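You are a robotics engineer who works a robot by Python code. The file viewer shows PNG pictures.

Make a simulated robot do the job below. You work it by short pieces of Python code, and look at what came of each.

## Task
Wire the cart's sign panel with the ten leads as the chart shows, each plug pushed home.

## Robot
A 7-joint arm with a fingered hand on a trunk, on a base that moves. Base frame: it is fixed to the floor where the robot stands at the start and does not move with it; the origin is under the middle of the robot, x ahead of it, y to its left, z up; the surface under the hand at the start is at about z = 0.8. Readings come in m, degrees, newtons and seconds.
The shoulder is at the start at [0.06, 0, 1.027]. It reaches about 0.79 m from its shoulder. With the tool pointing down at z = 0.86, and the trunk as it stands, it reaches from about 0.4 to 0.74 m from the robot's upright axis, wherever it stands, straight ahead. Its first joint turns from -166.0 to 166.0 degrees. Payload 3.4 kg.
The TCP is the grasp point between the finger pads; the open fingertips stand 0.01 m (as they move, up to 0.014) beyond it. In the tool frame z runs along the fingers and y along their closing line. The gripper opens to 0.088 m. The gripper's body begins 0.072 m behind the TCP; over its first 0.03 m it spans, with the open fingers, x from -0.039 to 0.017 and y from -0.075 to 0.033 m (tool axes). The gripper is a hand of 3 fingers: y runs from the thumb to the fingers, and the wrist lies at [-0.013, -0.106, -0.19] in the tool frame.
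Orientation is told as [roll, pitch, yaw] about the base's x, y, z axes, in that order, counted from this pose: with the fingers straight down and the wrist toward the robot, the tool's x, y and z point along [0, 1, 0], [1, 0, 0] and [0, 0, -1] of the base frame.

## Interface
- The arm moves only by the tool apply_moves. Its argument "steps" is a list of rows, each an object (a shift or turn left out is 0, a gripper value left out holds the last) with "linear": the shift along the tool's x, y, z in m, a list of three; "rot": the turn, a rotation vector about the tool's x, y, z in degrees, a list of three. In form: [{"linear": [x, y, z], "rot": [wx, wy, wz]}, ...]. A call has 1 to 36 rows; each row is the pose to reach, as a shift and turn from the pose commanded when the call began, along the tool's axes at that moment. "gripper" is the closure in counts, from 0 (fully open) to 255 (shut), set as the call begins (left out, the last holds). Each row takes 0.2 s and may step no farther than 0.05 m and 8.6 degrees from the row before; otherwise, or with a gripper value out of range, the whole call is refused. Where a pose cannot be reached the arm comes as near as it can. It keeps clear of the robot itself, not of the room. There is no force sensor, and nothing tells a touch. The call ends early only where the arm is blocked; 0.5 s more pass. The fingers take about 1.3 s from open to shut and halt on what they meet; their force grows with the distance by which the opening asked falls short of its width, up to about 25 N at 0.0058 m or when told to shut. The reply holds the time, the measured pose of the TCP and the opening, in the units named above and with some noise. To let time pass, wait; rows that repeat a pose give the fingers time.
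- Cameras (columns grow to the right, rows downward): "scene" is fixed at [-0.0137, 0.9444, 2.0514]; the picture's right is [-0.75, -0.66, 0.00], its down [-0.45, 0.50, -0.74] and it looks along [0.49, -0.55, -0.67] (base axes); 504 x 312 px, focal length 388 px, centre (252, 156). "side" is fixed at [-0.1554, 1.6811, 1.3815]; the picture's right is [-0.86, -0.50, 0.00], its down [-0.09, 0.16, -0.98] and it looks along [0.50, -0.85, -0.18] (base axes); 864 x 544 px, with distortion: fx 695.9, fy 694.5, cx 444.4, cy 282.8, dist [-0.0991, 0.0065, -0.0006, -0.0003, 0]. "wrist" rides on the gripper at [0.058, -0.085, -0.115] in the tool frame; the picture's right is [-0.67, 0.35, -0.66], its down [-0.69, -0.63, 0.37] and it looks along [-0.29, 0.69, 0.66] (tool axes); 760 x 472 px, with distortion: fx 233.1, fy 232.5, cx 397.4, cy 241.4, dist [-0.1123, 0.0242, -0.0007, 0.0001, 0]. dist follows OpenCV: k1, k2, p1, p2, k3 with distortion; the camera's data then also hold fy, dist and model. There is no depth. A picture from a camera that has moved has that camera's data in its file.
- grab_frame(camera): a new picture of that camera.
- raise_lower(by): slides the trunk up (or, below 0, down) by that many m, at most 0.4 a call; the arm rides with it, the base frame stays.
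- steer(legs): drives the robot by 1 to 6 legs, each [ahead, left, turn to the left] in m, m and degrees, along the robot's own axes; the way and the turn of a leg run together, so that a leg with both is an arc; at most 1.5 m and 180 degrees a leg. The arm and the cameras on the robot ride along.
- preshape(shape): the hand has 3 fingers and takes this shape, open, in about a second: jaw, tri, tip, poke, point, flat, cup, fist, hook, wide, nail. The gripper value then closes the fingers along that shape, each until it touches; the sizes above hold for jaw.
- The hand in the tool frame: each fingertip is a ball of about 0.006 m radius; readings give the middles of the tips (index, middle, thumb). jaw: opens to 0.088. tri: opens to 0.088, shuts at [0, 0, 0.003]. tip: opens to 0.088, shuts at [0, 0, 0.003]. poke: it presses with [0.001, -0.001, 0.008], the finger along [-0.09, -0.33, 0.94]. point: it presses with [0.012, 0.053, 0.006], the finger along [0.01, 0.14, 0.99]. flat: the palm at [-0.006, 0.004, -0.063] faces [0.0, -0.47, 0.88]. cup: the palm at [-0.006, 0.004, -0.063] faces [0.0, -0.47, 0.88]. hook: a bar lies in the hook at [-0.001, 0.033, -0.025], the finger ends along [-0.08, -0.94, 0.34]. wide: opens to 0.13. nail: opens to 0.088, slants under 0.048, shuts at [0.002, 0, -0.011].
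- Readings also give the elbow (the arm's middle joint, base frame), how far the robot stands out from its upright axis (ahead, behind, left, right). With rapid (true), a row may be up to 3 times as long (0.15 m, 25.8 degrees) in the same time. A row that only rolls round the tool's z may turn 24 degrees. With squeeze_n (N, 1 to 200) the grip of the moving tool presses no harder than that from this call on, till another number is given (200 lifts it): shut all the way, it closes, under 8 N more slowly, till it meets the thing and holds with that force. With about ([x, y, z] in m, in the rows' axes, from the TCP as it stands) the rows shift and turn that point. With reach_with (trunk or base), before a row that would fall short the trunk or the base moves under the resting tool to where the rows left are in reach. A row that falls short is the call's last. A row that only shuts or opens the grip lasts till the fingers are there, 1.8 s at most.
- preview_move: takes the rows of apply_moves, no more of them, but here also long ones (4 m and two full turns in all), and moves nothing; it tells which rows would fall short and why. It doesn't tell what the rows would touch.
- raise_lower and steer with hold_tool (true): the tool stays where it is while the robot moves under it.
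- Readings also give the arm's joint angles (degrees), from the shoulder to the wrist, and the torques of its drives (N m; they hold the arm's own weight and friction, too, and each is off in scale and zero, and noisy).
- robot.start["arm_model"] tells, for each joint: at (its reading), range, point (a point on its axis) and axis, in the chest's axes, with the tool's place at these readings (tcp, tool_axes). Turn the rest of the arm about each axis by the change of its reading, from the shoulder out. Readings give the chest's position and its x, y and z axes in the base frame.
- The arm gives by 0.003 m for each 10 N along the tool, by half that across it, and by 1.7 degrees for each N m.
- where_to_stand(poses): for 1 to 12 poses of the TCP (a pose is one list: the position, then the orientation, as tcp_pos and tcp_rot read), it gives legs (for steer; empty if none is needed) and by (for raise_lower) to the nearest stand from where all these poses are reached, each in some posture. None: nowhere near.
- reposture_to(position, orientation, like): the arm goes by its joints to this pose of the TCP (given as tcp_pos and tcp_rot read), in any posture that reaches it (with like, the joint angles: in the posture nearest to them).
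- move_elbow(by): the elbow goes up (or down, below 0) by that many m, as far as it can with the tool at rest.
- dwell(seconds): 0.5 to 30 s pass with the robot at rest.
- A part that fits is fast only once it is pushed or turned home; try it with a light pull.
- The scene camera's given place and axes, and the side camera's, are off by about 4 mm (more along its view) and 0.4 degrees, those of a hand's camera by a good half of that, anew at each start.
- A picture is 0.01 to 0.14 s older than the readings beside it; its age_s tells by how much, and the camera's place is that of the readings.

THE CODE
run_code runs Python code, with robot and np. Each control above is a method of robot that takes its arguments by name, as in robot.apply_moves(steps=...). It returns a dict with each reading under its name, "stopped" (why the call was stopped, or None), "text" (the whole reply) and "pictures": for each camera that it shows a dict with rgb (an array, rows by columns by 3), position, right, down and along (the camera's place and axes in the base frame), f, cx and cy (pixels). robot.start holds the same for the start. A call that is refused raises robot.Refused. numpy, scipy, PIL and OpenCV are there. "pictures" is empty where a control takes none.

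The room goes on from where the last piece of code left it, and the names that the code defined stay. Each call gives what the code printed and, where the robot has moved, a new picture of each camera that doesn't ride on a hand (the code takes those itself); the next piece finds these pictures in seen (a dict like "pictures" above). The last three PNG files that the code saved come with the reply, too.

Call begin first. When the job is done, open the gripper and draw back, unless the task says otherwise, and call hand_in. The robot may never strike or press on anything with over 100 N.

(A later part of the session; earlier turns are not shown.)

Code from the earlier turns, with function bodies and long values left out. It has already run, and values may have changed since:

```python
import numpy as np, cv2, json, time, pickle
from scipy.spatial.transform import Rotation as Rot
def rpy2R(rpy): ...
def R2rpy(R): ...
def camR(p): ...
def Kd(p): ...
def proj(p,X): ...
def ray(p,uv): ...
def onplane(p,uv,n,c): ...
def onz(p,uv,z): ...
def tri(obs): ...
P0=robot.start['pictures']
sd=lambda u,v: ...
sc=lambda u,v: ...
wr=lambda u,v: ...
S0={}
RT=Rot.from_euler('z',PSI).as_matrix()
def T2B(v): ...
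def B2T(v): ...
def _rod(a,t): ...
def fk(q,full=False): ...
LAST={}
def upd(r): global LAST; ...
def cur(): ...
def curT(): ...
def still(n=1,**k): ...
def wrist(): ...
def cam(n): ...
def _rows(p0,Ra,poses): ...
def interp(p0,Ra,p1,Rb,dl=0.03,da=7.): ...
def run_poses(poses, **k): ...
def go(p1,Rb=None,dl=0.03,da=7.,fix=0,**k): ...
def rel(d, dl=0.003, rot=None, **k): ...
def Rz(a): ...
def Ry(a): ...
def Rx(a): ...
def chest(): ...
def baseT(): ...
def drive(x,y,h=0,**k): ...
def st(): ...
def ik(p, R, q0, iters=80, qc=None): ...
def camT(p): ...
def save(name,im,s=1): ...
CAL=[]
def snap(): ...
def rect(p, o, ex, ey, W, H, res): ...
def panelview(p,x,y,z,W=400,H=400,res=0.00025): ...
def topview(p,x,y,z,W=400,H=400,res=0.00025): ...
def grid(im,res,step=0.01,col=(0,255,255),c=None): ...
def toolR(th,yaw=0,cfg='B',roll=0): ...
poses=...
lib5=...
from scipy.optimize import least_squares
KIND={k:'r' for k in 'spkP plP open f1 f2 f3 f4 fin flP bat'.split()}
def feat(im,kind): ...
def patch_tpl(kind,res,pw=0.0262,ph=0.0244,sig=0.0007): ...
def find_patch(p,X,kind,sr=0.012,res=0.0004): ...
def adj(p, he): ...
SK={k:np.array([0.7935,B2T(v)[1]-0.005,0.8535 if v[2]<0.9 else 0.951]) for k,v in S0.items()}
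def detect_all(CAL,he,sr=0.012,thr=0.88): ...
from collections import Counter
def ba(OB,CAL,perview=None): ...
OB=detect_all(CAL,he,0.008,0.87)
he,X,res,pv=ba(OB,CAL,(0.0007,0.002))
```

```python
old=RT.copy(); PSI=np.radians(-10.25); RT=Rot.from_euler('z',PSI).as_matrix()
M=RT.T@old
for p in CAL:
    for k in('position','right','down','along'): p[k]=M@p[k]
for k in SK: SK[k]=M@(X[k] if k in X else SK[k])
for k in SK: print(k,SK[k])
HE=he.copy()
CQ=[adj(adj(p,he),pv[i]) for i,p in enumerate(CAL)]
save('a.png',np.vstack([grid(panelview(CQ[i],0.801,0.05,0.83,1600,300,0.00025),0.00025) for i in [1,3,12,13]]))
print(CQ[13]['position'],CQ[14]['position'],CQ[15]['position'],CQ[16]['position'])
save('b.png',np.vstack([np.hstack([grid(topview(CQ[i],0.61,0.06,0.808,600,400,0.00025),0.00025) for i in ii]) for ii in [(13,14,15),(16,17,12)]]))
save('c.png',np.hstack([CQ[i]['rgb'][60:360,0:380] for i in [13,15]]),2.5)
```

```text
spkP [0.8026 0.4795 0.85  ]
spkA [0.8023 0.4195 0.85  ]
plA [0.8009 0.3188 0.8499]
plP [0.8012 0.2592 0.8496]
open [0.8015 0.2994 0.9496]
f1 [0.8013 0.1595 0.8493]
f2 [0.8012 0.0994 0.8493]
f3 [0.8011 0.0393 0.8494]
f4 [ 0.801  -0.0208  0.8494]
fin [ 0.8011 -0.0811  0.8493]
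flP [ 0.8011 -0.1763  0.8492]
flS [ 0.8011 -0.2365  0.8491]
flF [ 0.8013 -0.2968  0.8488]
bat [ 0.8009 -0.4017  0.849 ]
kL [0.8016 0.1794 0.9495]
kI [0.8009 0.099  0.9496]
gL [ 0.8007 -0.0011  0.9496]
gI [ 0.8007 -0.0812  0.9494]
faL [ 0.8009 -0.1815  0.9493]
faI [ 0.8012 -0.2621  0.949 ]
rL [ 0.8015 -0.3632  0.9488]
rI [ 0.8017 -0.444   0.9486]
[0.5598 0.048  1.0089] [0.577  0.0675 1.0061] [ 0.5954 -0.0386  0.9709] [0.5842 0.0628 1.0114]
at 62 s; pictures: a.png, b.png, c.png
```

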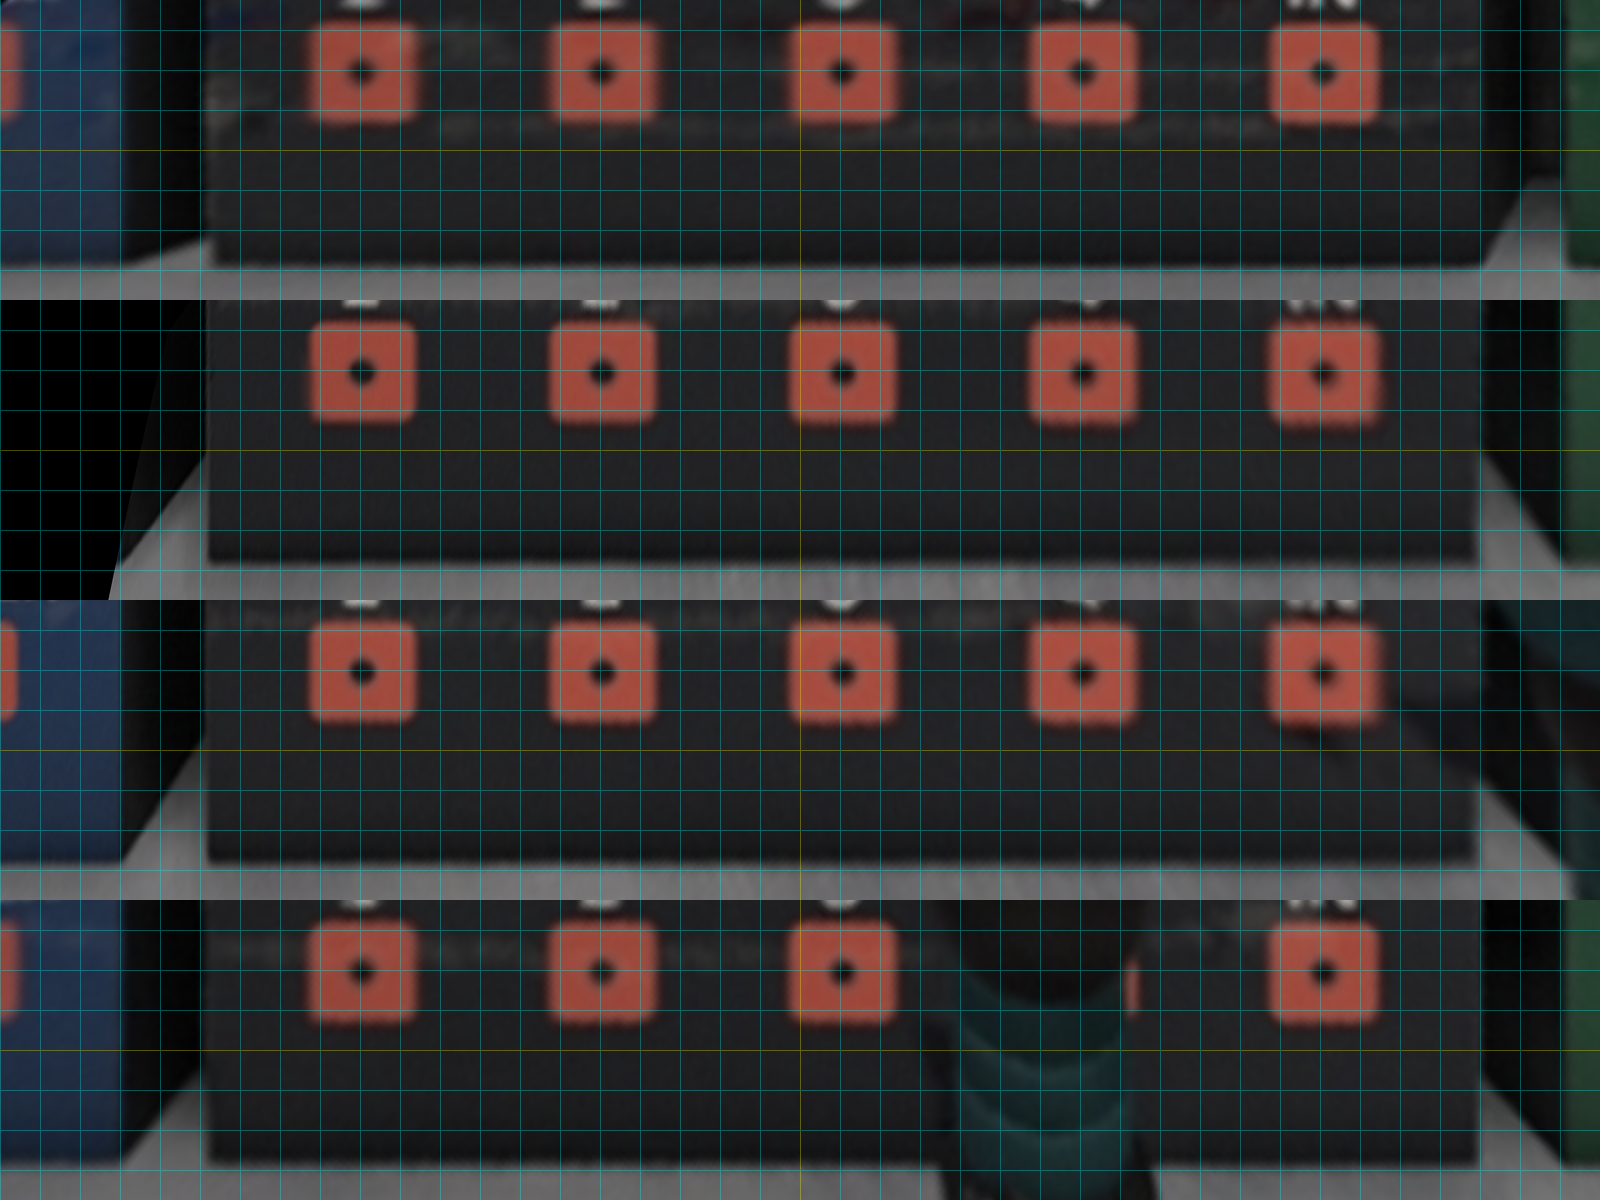

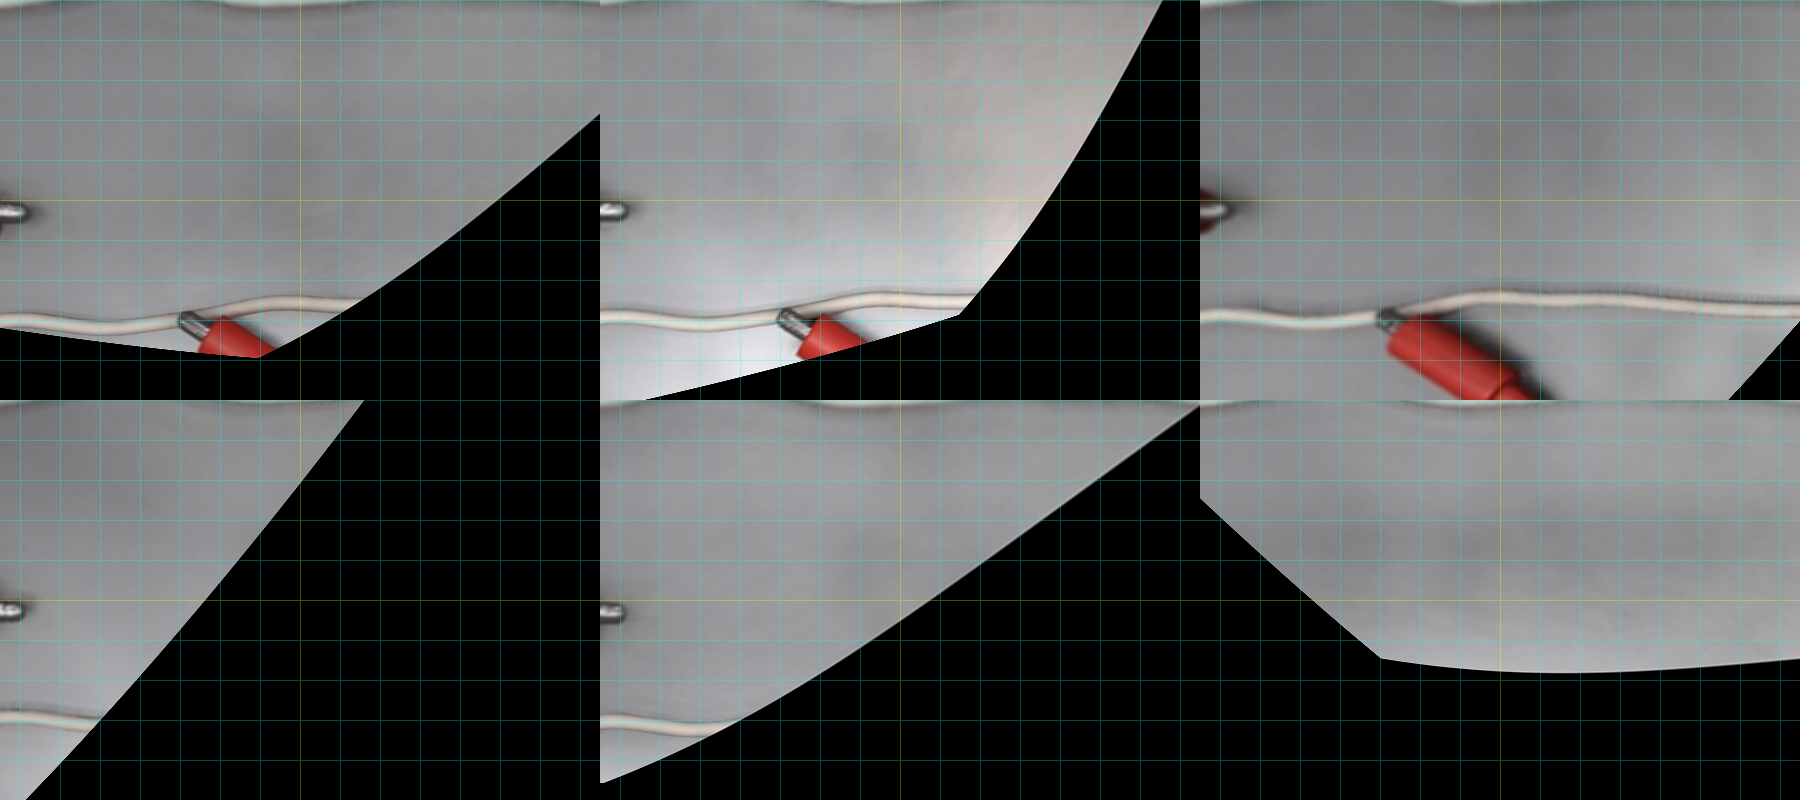

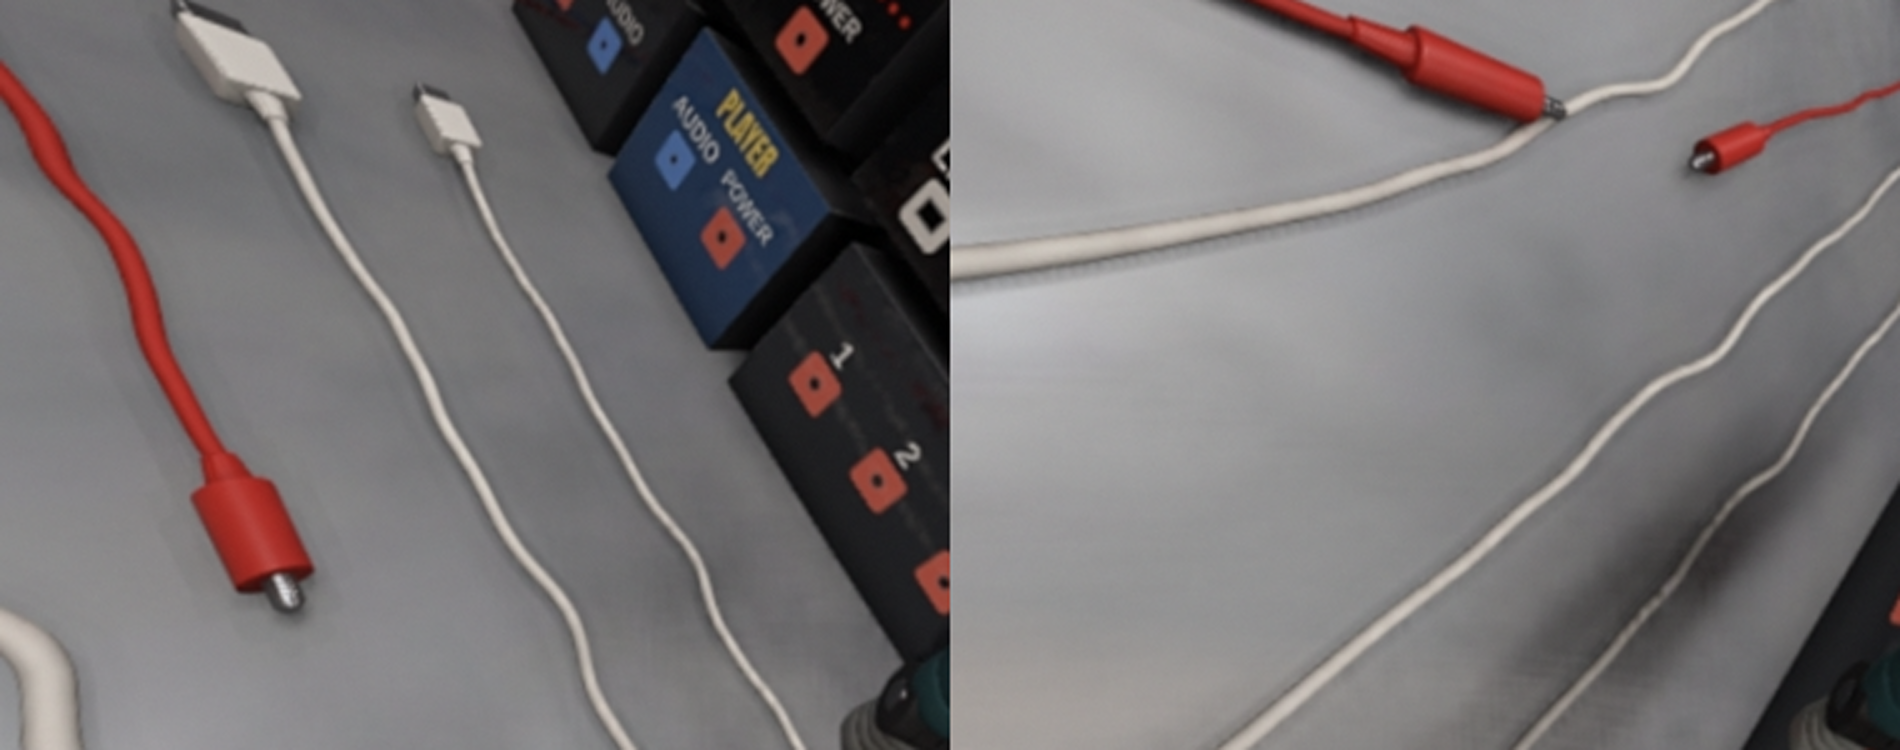

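```python
ZT=0.8011
save('a.png',np.vstack([np.hstack([grid(topview(CQ[i],0.607,0.155,0.808,600,400,0.000125),0.000125,0.005) for i in ii]) for ii in [(13,14,15),(16,17,12)]]))
save('b.png',np.vstack([np.hstack([grid(topview(CQ[i],0.657,-0.121,0.812,600,400,0.000125),0.000125,0.005) for i in ii]) for ii in [(0,1,2),(3,12,4)]]))
for i in [0,1,2,3,4,12,13,14,15,16,17]: print(i,CQ[i]['position'])
sc_=camT(cam('scene'))
save('c.png',grid(topview(camT(P0['scene']),0.72,0.05,0.805,1800,950,0.00075),0.00075,0.05))
```

```text
0 [ 0.5669 -0.1197  1.007 ]
1 [ 0.5567 -0.1923  0.9351]
2 [ 0.5658 -0.0856  1.0375]
3 [0.579  0.0345 1.0466]
4 [ 0.6189 -0.0554  1.0533]
12 [0.5722 0.0758 1.0279]
13 [0.5598 0.048  1.0089]
14 [0.577  0.0675 1.0061]
15 [ 0.5954 -0.0386  0.9709]
16 [0.5842 0.0628 1.0114]
17 [0.5465 0.1083 1.046 ]
at 62 s; pictures: a.png, b.png, c.png
```

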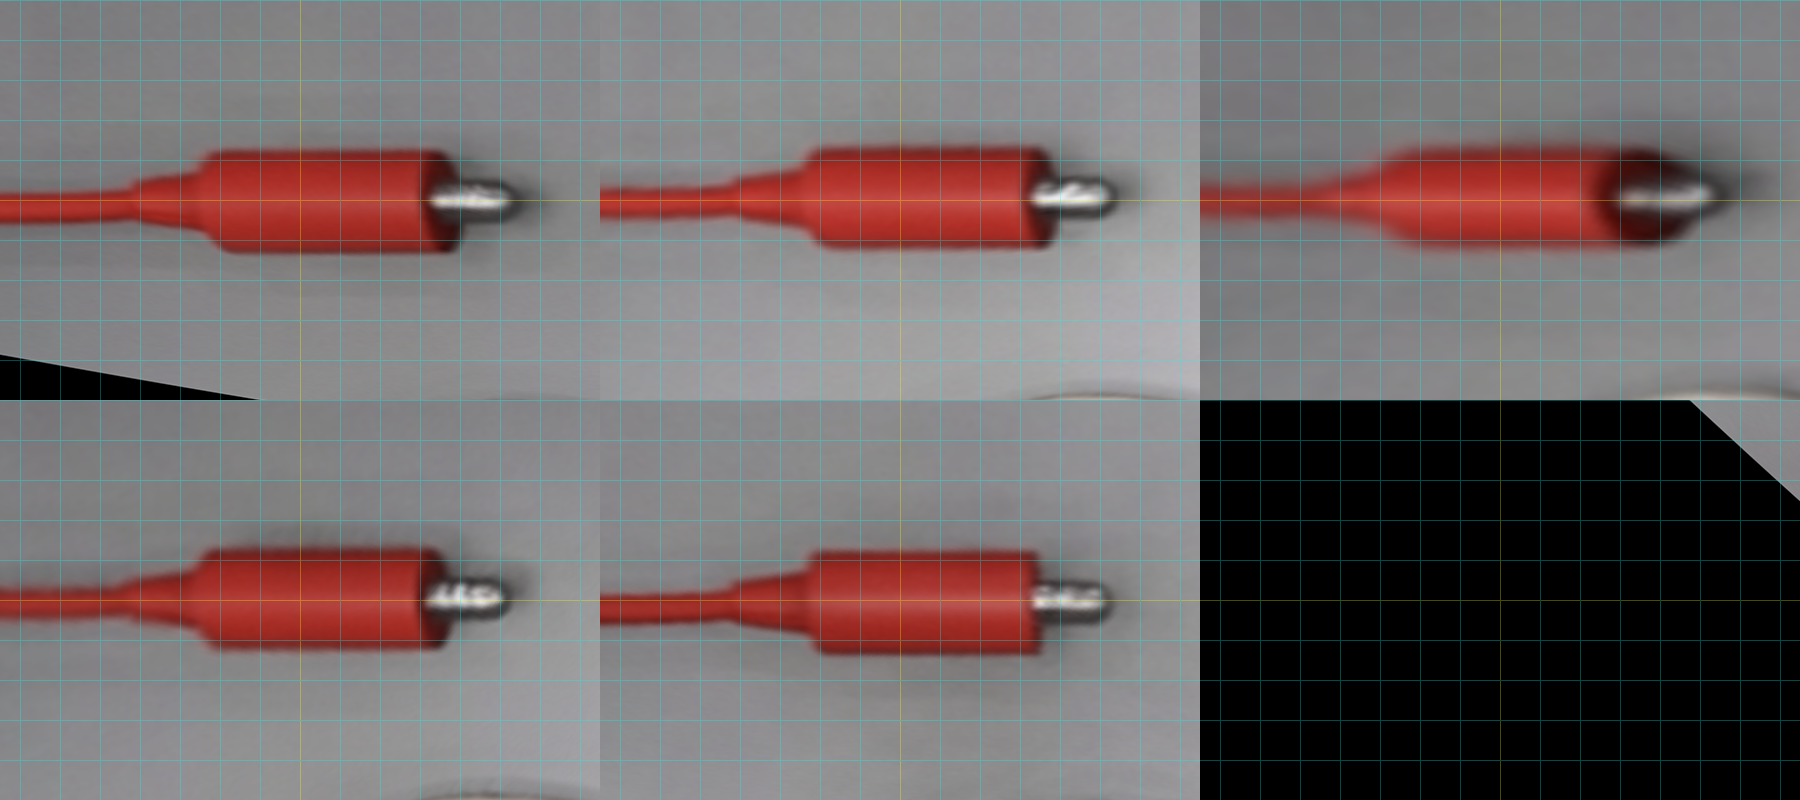

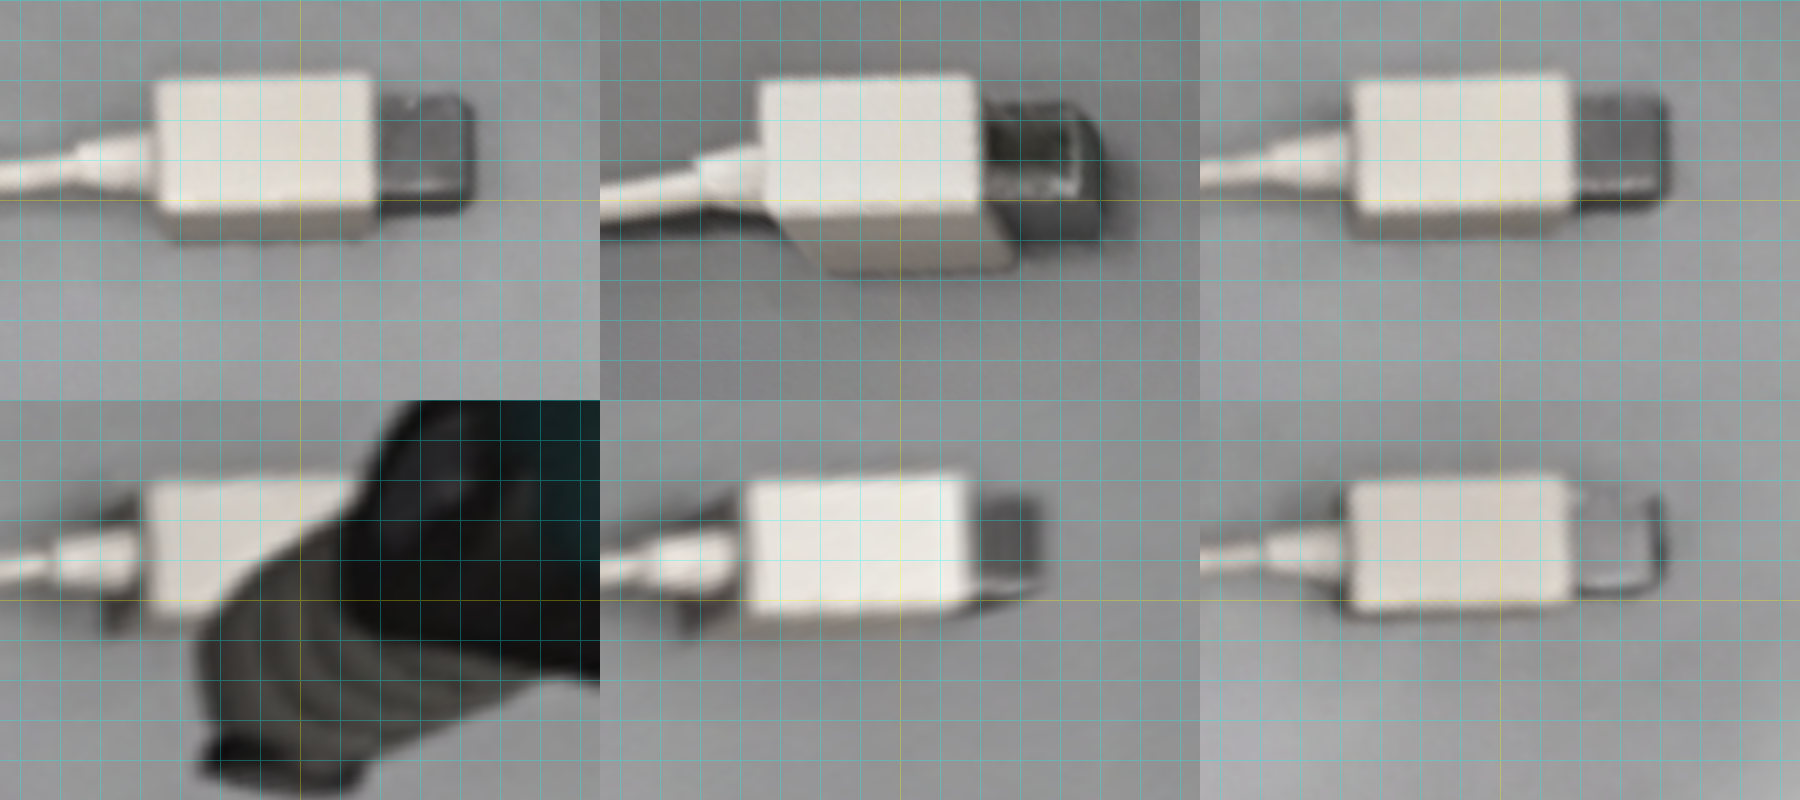

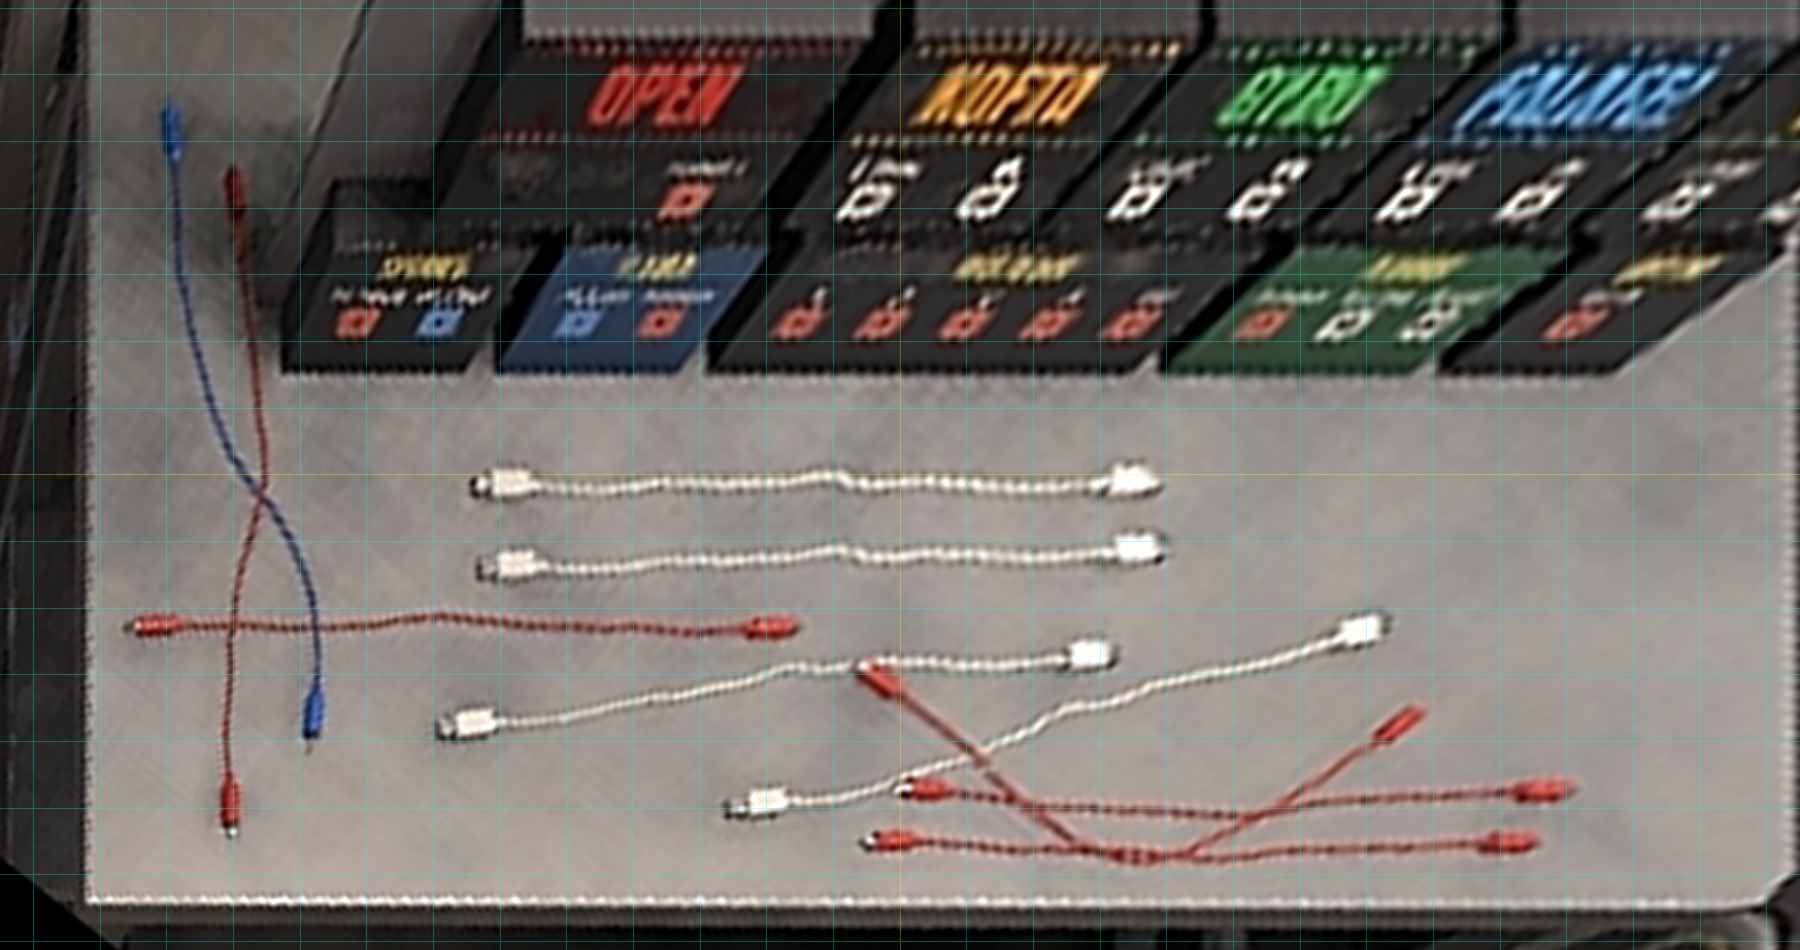

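```python
Ms=[];ts=[]
for p in CAL:
    P=B2T(p['st']['tcp_pos']); R=RT.T@rpy2R(p['st']['tcp_rot']); q=adj(p,HE)
    Ms.append(R.T@camR(q).T); ts.append(R.T@(q['position']-P))
CM=Rot.from_matrix(np.array(Ms)).mean().as_matrix(); CT=np.mean(ts,0); print(CM,CT,np.std(ts,0))
YS={'spkP':0.4795,'spkA':0.4193,'plA':0.3193,'plP':0.2593,'open':0.2994,'f1':0.1595,'f2':0.0994,'f3':0.0393,'f4':-0.0208,'fin':-0.0810,'flP':-0.1762,'flS':-0.2363,'flF':-0.2964,'bat':-0.4014,
'kL':0.1795,'kI':0.0993,'gL':-0.0009,'gI':-0.0811,'faL':-0.1813,'faI':-0.2615,'rL':-0.3617,'rI':-0.4419}
XP=0.8011
SK={k:np.array([XP,y,0.8494 if SK[k][2]<0.9 else 0.9495]) for k,y in YS.items()}
lib6=r'''
def toolR(th,yaw=0,cfg='B',roll=0):
    t=np.radians(th); z=np.array([np.sin(t),0,-np.cos(t)]); x=np.array([np.cos(t),0,np.sin(t)])
    if cfg=='A': x=-x
    return Rz(yaw)@Rx(roll)@np.array([x,np.cross(z,x),z]).T
def tool_of(q):
    R=camR(q).T@CM.T; return q['position']-R@CT,R
def toolcam(p):
    q=dict(p); q['position']=CT.copy(); q['right'],q['down'],q['along']=CM.T; return q
def locate(p,sr=0.008,thr=0.88,sp=0.002,sa=0.003,verbose=False):
    q0=adj(p,HE); q=q0; n=0; x=np.zeros(6); ob=[]; rms=0
    for it in range(2):
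        ob=[]
        for k,X in SK.items():
            d=X-q['position']
            if np.linalg.norm(d)>0.5 or d[0]/np.linalg.norm(d)<0.15: continue
            f=find_patch(q,X,KIND[k],sr if it==0 else 0.003)
            if f and f[1]>thr: ob.append((k,f[0],f[1]))
        if not ob: break
        Xs=np.array([SK[o[0]] for o in ob]); U=np.array([o[1] for o in ob])
        def f(x): return np.r_[((proj(adj(q0,x),Xs)-U)/0.12).ravel(),x[:3]/sp,x[3:]/sa]
        s=least_squares(f,x,loss='soft_l1',f_scale=1.5,x_scale=0.001); x=s.x; q=adj(q0,x); rms=s.fun[:-6].std()*0.12
    q['nob']=[o[0] for o in ob]; q['rms']=rms
    P,R=tool_of(q); P0_,R0_=tool_of(q0); q['tcp']=P; q['R']=R; q['dP']=P-P0_; q['dR']=Rot.from_matrix(R@R0_.T).as_rotvec(degrees=True)
    if verbose: print('loc',q['nob'],'rms %.2f'%rms,'dP',(q['dP']*1000).round(1),'dR',q['dR'].round(2))
    return q
def look(verbose=True,**k):
    still(1); return locate(camT(wrist()),verbose=verbose,**k)
def preview(poses):
    p0,Ra=curT(); r=robot.preview_move(steps=_rows(p0,Ra,poses)); return r['text']
'''
open('lib6.py','w').write(lib6); exec(lib6)
go([0.62,0.05,1.0],rpy2R([0,-10,20]))
drive(0.11,0.25); st()
upd(robot.preshape(shape='tip')); still(gripper=150)
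go([0.68,0.30,0.88],toolR(40,90)); st()
q=look()
save('a.png',q['rgb'],1.5)
save('b.png',grid(topview(q,0.712,0.335,ZT+0.012,600,400,0.0002),0.0002,0.01))
```

```text
[[-0.667  -0.6854 -0.2921]
 [ 0.3437 -0.6309  0.6956]
 [-0.661   0.3636  0.6564]] [ 0.0571 -0.0856 -0.114 ] [0.0009 0.0012 0.0004]
t 65.5 tcpT [0.6152 0.3119 0.9995] rpyT [ 0.2 -9.8 20.7] w 0.0822 q [80.1, 5.3, 82.0, 117.7, 30.8, 19.7, -46.0] base [ 0.106  0.255 -0.15 ] chestz 1.0263
t 71.0 tcpT [0.6793 0.2988 0.8813] rpyT [39.9  0.1  0.1] w 0.0347 q [53.4, 49.9, 53.3, 101.2, 25.7, 16.3, -31.8] base [ 0.106  0.255 -0.15 ] chestz 1.0263
loc ['spkP', 'spkA', 'plA', 'open', 'kL', 'kI'] rms 0.08 dP [ 0.8  0.5 -0.3] dR [-0.12  0.14  0.04]
at 71 s; pictures: scene, side, a.png, b.png
```

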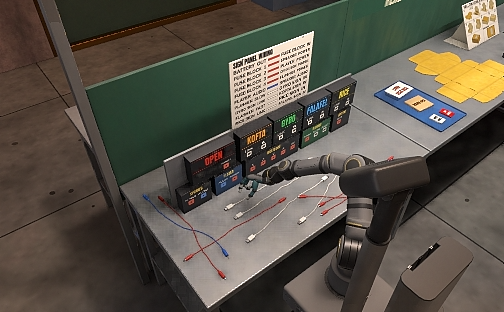

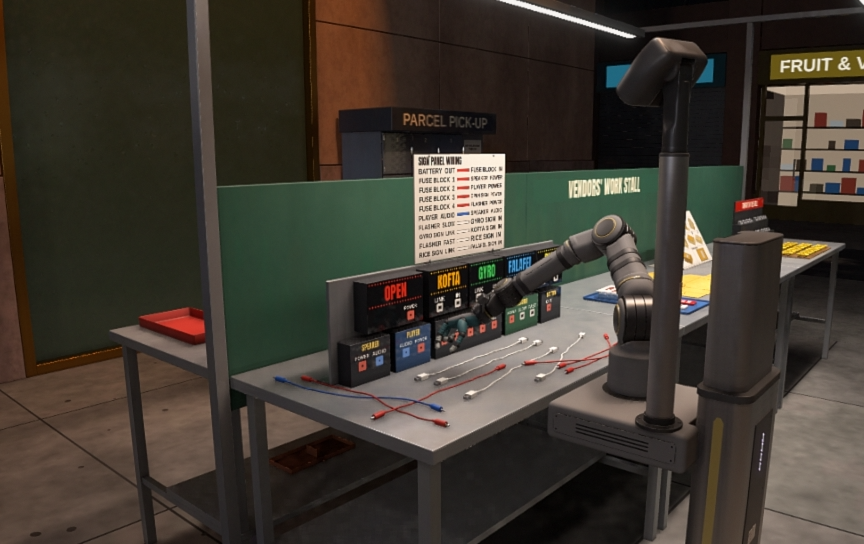

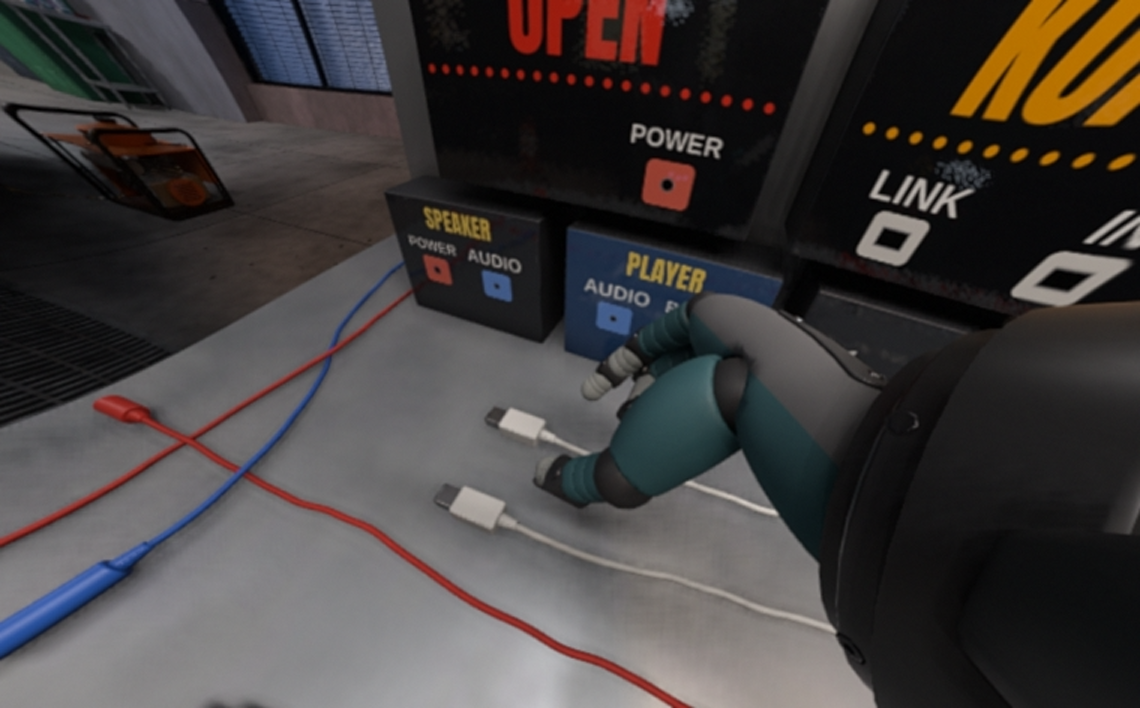

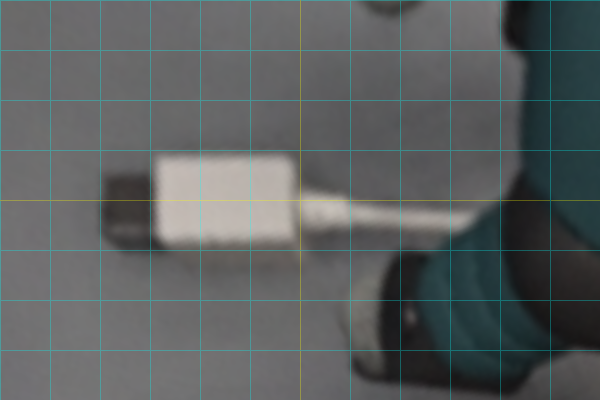

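```python
a=[];b=[];c=[]
for i,p in enumerate(CAL):
    P=B2T(p['st']['tcp_pos']); R=RT.T@rpy2R(p['st']['tcp_rot'])
    q0=adj(p,HE); q=CQ[i]
    a.append(R.T@(q0['position']-P)); b.append(R.T@(q['position']-P))
    print(i,(a[-1]*1000).round(1),(b[-1]*1000).round(1),'world diff',((q0['position']-(P+R@CT))*1000).round(1),Rot.from_matrix(R.T@camR(q0).T@CM.T).as_rotvec(degrees=True).round(2),Rot.from_matrix(R.T@camR(q).T@CM.T).as_rotvec(degrees=True).round(2))
print(np.std(a,0),np.std(b,0))
print(robot.start['pictures']['wrist']['position'])
```

```text
0 [  56.2  -85.9 -113.1] [  56.4  -85.9 -113.2] world diff [ 0.1 -0.9 -1. ] [ 0.02  0.12 -0.04] [-0.    0.09 -0.06]
1 [  55.5  -87.4 -114.1] [  55.2  -87.  -114.4] world diff [-1.1 -2.  -0.8] [-0.08  0.01 -0.09] [-0.14 -0.05 -0.06]
2 [  55.8  -86.5 -113.9] [  56.1  -87.2 -114. ] world diff [-0.8 -1.2 -0.4] [ 0.02 -0.04  0.03] [ 0.06  0.02 -0.05]
3 [  58.4  -85.4 -114.4] [  57.7  -85.3 -114.6] world diff [0.6 1.2 0.4] [ 0.07 -0.13  0.13] [ 0.02 -0.15  0.12]
4 [  57.4  -85.8 -113.5] [  57.   -85.4 -113.3] world diff [ 0.3  0.5 -0.1] [-0.04  0.04  0.02] [-0.08  0.04  0.08]
5 [  57.8  -86.3 -113.5] [  58.4  -86.2 -114. ] world diff [0.9 0.7 0.2] [-0.08 -0.   -0.11] [-0.02  0.03 -0.02]
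6 [  57.6  -84.  -114.7] [  57.6  -84.4 -114.4] world diff [-0.1 -1.6  0.8] [-0.03 -0.04  0.01] [-0.03 -0.06  0.05]
7 [  56.2  -86.3 -113.9] [  55.7  -86.8 -114.3] world diff [-0.5  0.7 -0.6] [-0.06  0.03 -0.04] [-0.05 -0.03 -0.08]
8 [  58.   -84.4 -114.1] [  58.1  -83.9 -114.2] world diff [ 0.5 -1.2  0.8] [0.05 0.09 0.08] [0.02 0.11 0.09]
9 [  56.8  -85.1 -114.1] [  57.5  -85.4 -114. ] world diff [-0.2 -0.5 -0.2] [-0.07 -0.07  0.11] [-0.08 -0.05  0.12]
10 [  57.8  -85.4 -114. ] [  57.7  -85.3 -114.4] world diff [ 0.6 -0.2  0.5] [ 0.1  -0.02 -0.17] [ 0.12 -0.05 -0.07]
11 [  57.6  -86.5 -114.4] [  57.8  -85.9 -113.7] world diff [-0.1  0.9  0.6] [0.07 0.   0.05] [ 0.04 -0.03  0.05]
12 [  56.6  -84.8 -113.8] [  57.   -85.1 -114.6] world diff [ 0.7 -0.6  0.1] [ 0.02 -0.05  0.11] [-0.05 -0.03  0.02]
13 [  56.7  -83.3 -114.2] [  56.7  -84.1 -114.5] world diff [2.  0.6 1. ] [ 0.13  0.06 -0.09] [ 0.18  0.09 -0.13]
14 [  56.5  -85.5 -114.3] [  56.2  -85.1 -113.9] world diff [ 0.4 -0.3  0.3] [-0.09 -0.05 -0.  ] [-0.07 -0.06 -0.03]
15 [  55.9  -86.8 -114. ] [  55.9  -86.7 -113.5] world diff [ 1.  -1.2  0.5] [-0.02  0.13 -0.09] [-0.04  0.14 -0.04]
16 [  58.1  -87.4 -114.6] [  58.4  -86.8 -113.8] world diff [-1.2 -1.8 -0.2] [ 0.03 -0.09  0.02] [ 0.08 -0.05  0.05]
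17 [  58.   -83.8 -114.1] [  57.5  -84.  -113.9] world diff [1.2 1.4 0.7] [-0.04  0.    0.09] [ 0.   -0.01  0.  ]
[0.0009 0.0012 0.0004] [0.0009 0.001  0.0004]
[ 0.3578 -0.0851  1.3885]
at 71 s; pictures: none, as the robot has not moved
```

```python
Pc,Rc=tool_of(CQ[1]); E=[]
for i,(P,R) in enumerate(poses):
    P=M@np.array(P); R=M@R
    s_=CAL[i+1]['st']; pr=B2T(s_['tcp_pos']); Rr=RT.T@rpy2R(s_['tcp_rot'])
    Pc=Pc+Rc@Rr.T@(P-pr); Rc=Rc@Rr.T@R
    Pt,Rt=tool_of(CQ[i+2]); Pq,Rq=tool_of(adj(CAL[i+2],HE)); s2=CAL[i+2]['st']
    print(i+2,'true-cmd',((Pt-Pc)*1000).round(1),Rot.from_matrix(Rt@Rc.T).as_rotvec(degrees=True).round(2),'true-cam',((Pt-Pq)*1000).round(1),'true-read',((Pt-B2T(s2['tcp_pos']))*1000).round(1))
# small steps test
q0=look(False); 
for d in [(0.001,0,0)]*3+[(-0.001,0,0)]*3+[(0,0.001,0)]*3+[(0,-0.001,0)]*3+[(0,0,0.001)]*3+[(0,0,-0.001)]*3:
    rel(d); q=look(False)
    print(d,'true',((q['tcp']-q0['tcp'])*1000).round(2),'cam',((q['tcp']-q['dP']-q0['tcp']+q0['dP'])*1000).round(2),'read',(B2T(np.array(q['st']['tcp_pos'])-q0['st']['tcp_pos'])*1000).round(1))
```

```text
2 true-cmd [-0.9  1.9 -0.5] [ 0.13  0.11 -0.16] true-cam [-0.7  0.5 -0.2] true-read [-1.6 -0.8 -0.6]
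3 true-cmd [-1.5  0.7 -0.4] [ 0.21 -0.18 -0.2 ] true-cam [-0.1 -0.7  0.4] true-read [0.1 0.1 0.7]
4 true-cmd [-0.6  0.2  1.3] [ 0.07 -0.22 -0.27] true-cam [ 0.1 -0.5 -0.4] true-read [ 0.5  0.  -0.5]
5 true-cmd [ 0.4 -0.1  0.9] [ 0.12  0.18 -0.35] true-cam [0.1 0.2 0.7] true-read [1.1 0.6 1. ]
6 true-cmd [0.9 0.  1.7] [ 0.17 -0.03 -0.11] true-cam [ 0.1  0.5 -0.3] true-read [-0.1 -1.1  0.5]
7 true-cmd [-0.  -0.7  0.8] [ 0.16 -0.36 -0.33] true-cam [-0.7  0.5 -0.2] true-read [-1.2  1.1 -0.7]
8 true-cmd [-1.  -1.4  2.6] [ 0.04 -0.1  -0.29] true-cam [-0.1 -0.5  0.2] true-read [ 0.6 -1.5  1. ]
9 true-cmd [-1.1  0.8  1.1] [ 0.1  -0.04 -0.19] true-cam [0.5 0.3 0.5] true-read [-0.  -0.2  0.2]
10 true-cmd [ 0.8 -0.5  2.6] [-0.01 -0.14 -0.12] true-cam [-0.5  0.1  0. ] true-read [ 0.3 -0.1  0.6]
11 true-cmd [0.6 0.4 1.3] [ 0.03 -0.23 -0.17] true-cam [ 0.7 -0.4 -0.4] true-read [0.5 0.7 0. ]
12 true-cmd [-0.9  1.   0.9] [ 0.01 -0.03 -0.19] true-cam [-0.2  0.6  0.8] true-read [ 0.3 -0.2  0.8]
13 true-cmd [0.9 0.3 1. ] [-0.13  0.02 -0.07] true-cam [-0.9 -0.3 -0.2] true-read [1.  0.5 0.5]
14 true-cmd [ 1.1 -0.4  1.3] [ 0.14 -0.44 -0.19] true-cam [ 0.5  0.2 -0.2] true-read [ 1.  -0.1  0.3]
15 true-cmd [ 1.6 -0.7  1. ] [ 0.15 -0.01 -0.27] true-cam [ 0.3  0.1 -0.4] true-read [ 1.  -1.  -0.1]
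16 true-cmd [1.9 0.6 1.3] [ 0.1   0.2  -0.51] true-cam [ 0.3  0.4 -0.9] true-read [-0.7 -1.4 -1. ]
17 true-cmd [1.  0.7 1.9] [ 0.07 -0.41 -0.13] true-cam [ 0.  -0.4 -0.4] true-read [1.3 1.  0.4]
(0.001, 0, 0) true [ 1.32  0.29 -0.41] cam [ 1.01 -0.81 -1.52] read [ 2.   0.5 -0.8]
(0.001, 0, 0) true [ 1.98 -0.13  0.26] cam [ 1.65  0.06 -0.19] read [1.6 0.6 0.2]
(0.001, 0, 0) true [3.29 0.16 0.98] cam [2.78 0.67 0.27] read [4.8 0.9 1.2]
(-0.001, 0, 0) true [2.51 0.92 0.68] cam [3.22 1.16 0.45] read [3.1 1.6 0. ]
(-0.001, 0, 0) true [1.78 0.35 0.31] cam [1.93 0.15 0.32] read [2.  1.3 0.4]
(-0.001, 0, 0) true [ 1.01 -0.22  0.1 ] cam [-0.21 -0.69 -0.72] read [ 0.   0.9 -0.3]
(0, 0.001, 0) true [0.73 1.58 0.64] cam [1.38 0.64 0.21] read [0.7 2.5 0.6]
(0, 0.001, 0) true [0.71 1.61 0.63] cam [1.37 0.66 0.21] read [0.7 2.5 0.6]
(0, 0.001, 0) true [0.34 3.3  1.  ] cam [1.3  3.15 0.97] read [-0.3  3.8  0.7]
(0, -0.001, 0) true [-0.38  2.77  0.62] cam [-0.06  2.8   0.8 ] read [0.3 2.1 0.6]
(0, -0.001, 0) true [0.36 1.36 0.12] cam [ 0.8   0.99 -0.33] read [ 0.6  2.9 -0.7]
(0, -0.001, 0) true [0.29 0.49 0.42] cam [-0.44  0.46 -0.67] read [-0.1  1.3  0.9]
(0, 0, 0.001) true [0.7  0.39 1.79] cam [0.17 0.9  0.95] read [1.9 1.4 2.7]
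(0, 0, 0.001) true [0.57 0.59 2.45] cam [-0.6   0.48  1.11] read [1.  1.  1.4]
(0, 0, 0.001) true [0.44 0.82 3.16] cam [-0.66  0.16  2.79] read [1.8 1.8 3. ]
(0, 0, -0.001) true [0.48 0.78 3.16] cam [-0.63  0.04  2.8 ] read [1.8 1.8 3. ]
(0, 0, -0.001) true [1.03 0.53 1.58] cam [0.51 1.24 1.82] read [1.3 1.9 1.9]
(0, 0, -0.001) true [0.93 0.73 0.27] cam [ 1.08  0.49 -0.06] read [ 1.3  2.6 -1.1]
at 86 s; pictures: scene, side
```

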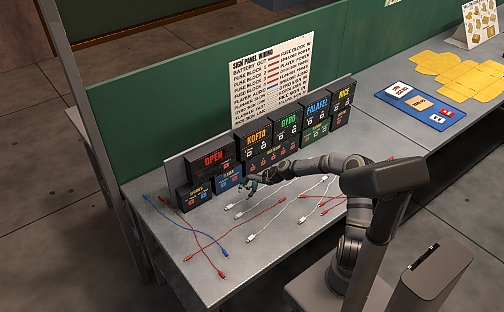

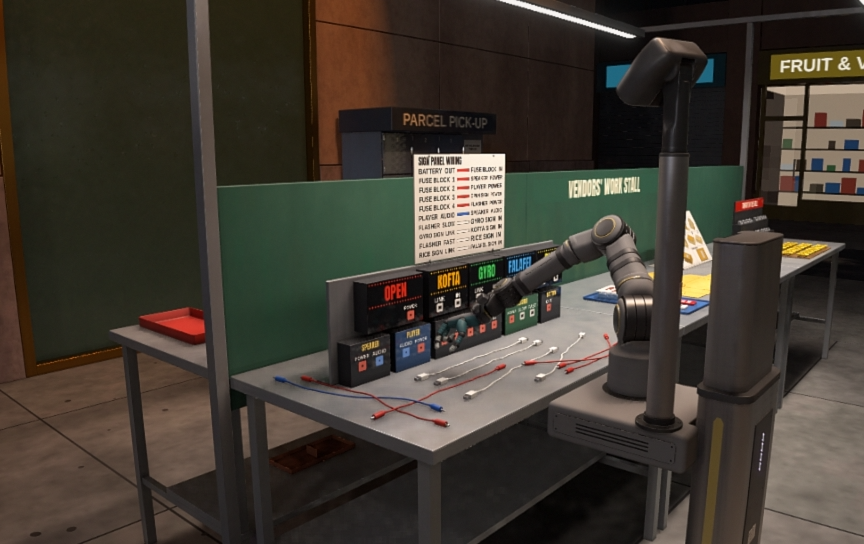

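```python
lib7=r'''
def movedelta(q,P,R,dl=0.01,da=5.,**k):
    # move from the picture-fitted pose q to (P,R)
    return upd(robot.apply_moves(steps=_rows(q['tcp'],q['R'],interp(q['tcp'],q['R'],np.array(P,float),R,dl,da)),**k))
def servo(P,R,tol=0.0004,n=4,dl=0.01,q=None,verbose=False,**k):
    if q is None: q=look(False)
    for i in range(n):
        e=np.array(P)-q['tcp']; a=np.degrees(Rot.from_matrix(R@q['R'].T).magnitude())
        if verbose: print('  servo',(e*1000).round(2),round(a,2),len(q['nob']))
        if np.linalg.norm(e)<tol and a<0.5: break
        g=1.0 if (i==0 or np.linalg.norm(e)>0.002) else 0.7
        r=movedelta(q,q['tcp']+g*e,R,dl,**k)
        q=look(False)
        if r.get('stopped'): break
    return q
def crop(p,c=(375,275),w=90,h=70,s=5):
    im=p['rgb'][c[1]-h:c[1]+h,c[0]-w:c[0]+w]
    return cv2.resize(im,None,fx=s,fy=s,interpolation=cv2.INTER_CUBIC)
def tips(): return np.array(LAST['fingertips'])
'''
open('lib7.py','w').write(lib7); exec(lib7)
R=toolR(40,90); ct=np.array([0.0007,-0.0004,0.003])
G=np.array([0.712,0.3496-0.003,ZT+0.007])
q=servo(G+[0,0,0.025]-R@ct,R,verbose=True)
q=servo(G-R@ct,R,dl=0.005,q=q,verbose=True); q1=q
print(tips(),q['tcp'])
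still(1,gripper=255,squeeze_n=15); q2=look(); print(tips(),LAST['gripper_width'])
rel([0,0,0.03],0.005); q3=look(); print(tips(),LAST['gripper_width'])
save('a.png',np.hstack([crop(x,w=70,h=60,s=4) for x in (q1,q2,q3)]))
```

```text
servo [ 31.22  43.97 -46.57] 0.33 6
  servo [ 0.44 -0.37  0.89] 0.27 3
  servo [-0.42  0.11  0.11] 0.23 3
  servo [0.23 0.15 0.19] 0.23 3
  servo [  0.23   0.15 -24.81] 0.23 3
  servo [-0.8  -0.26 -1.26] 0.14 4
  servo [-0.18  0.33 -0.83] 0.13 4
  servo [0.06 0.23 0.04] 0.38 4
[[ 0.      0.0245  0.0034]
 [-0.0068 -0.0031 -0.0401]
 [ 0.0001 -0.0253  0.001 ]] [0.7123 0.3439 0.8099]
loc ['spkP', 'spkA', 'plA', 'plP'] rms 0.06 dP [ 1.1  0.  -0. ] dR [ 0.02 -0.01  0.16]
[[-0.0005  0.0118  0.0042]
 [-0.0074 -0.0027 -0.0415]
 [ 0.0003 -0.0121  0.0028]] 0.0109
loc ['spkP', 'spkA', 'open'] rms 0.07 dP [1.1 1.1 1.1] dR [-0.26 -0.03  0.14]
[[ 0.0003  0.0129  0.0032]
 [-0.0068 -0.002  -0.0483]
 [-0.0007 -0.0128  0.0025]] 0.0135
at 98 s; pictures: scene, side, a.png
```

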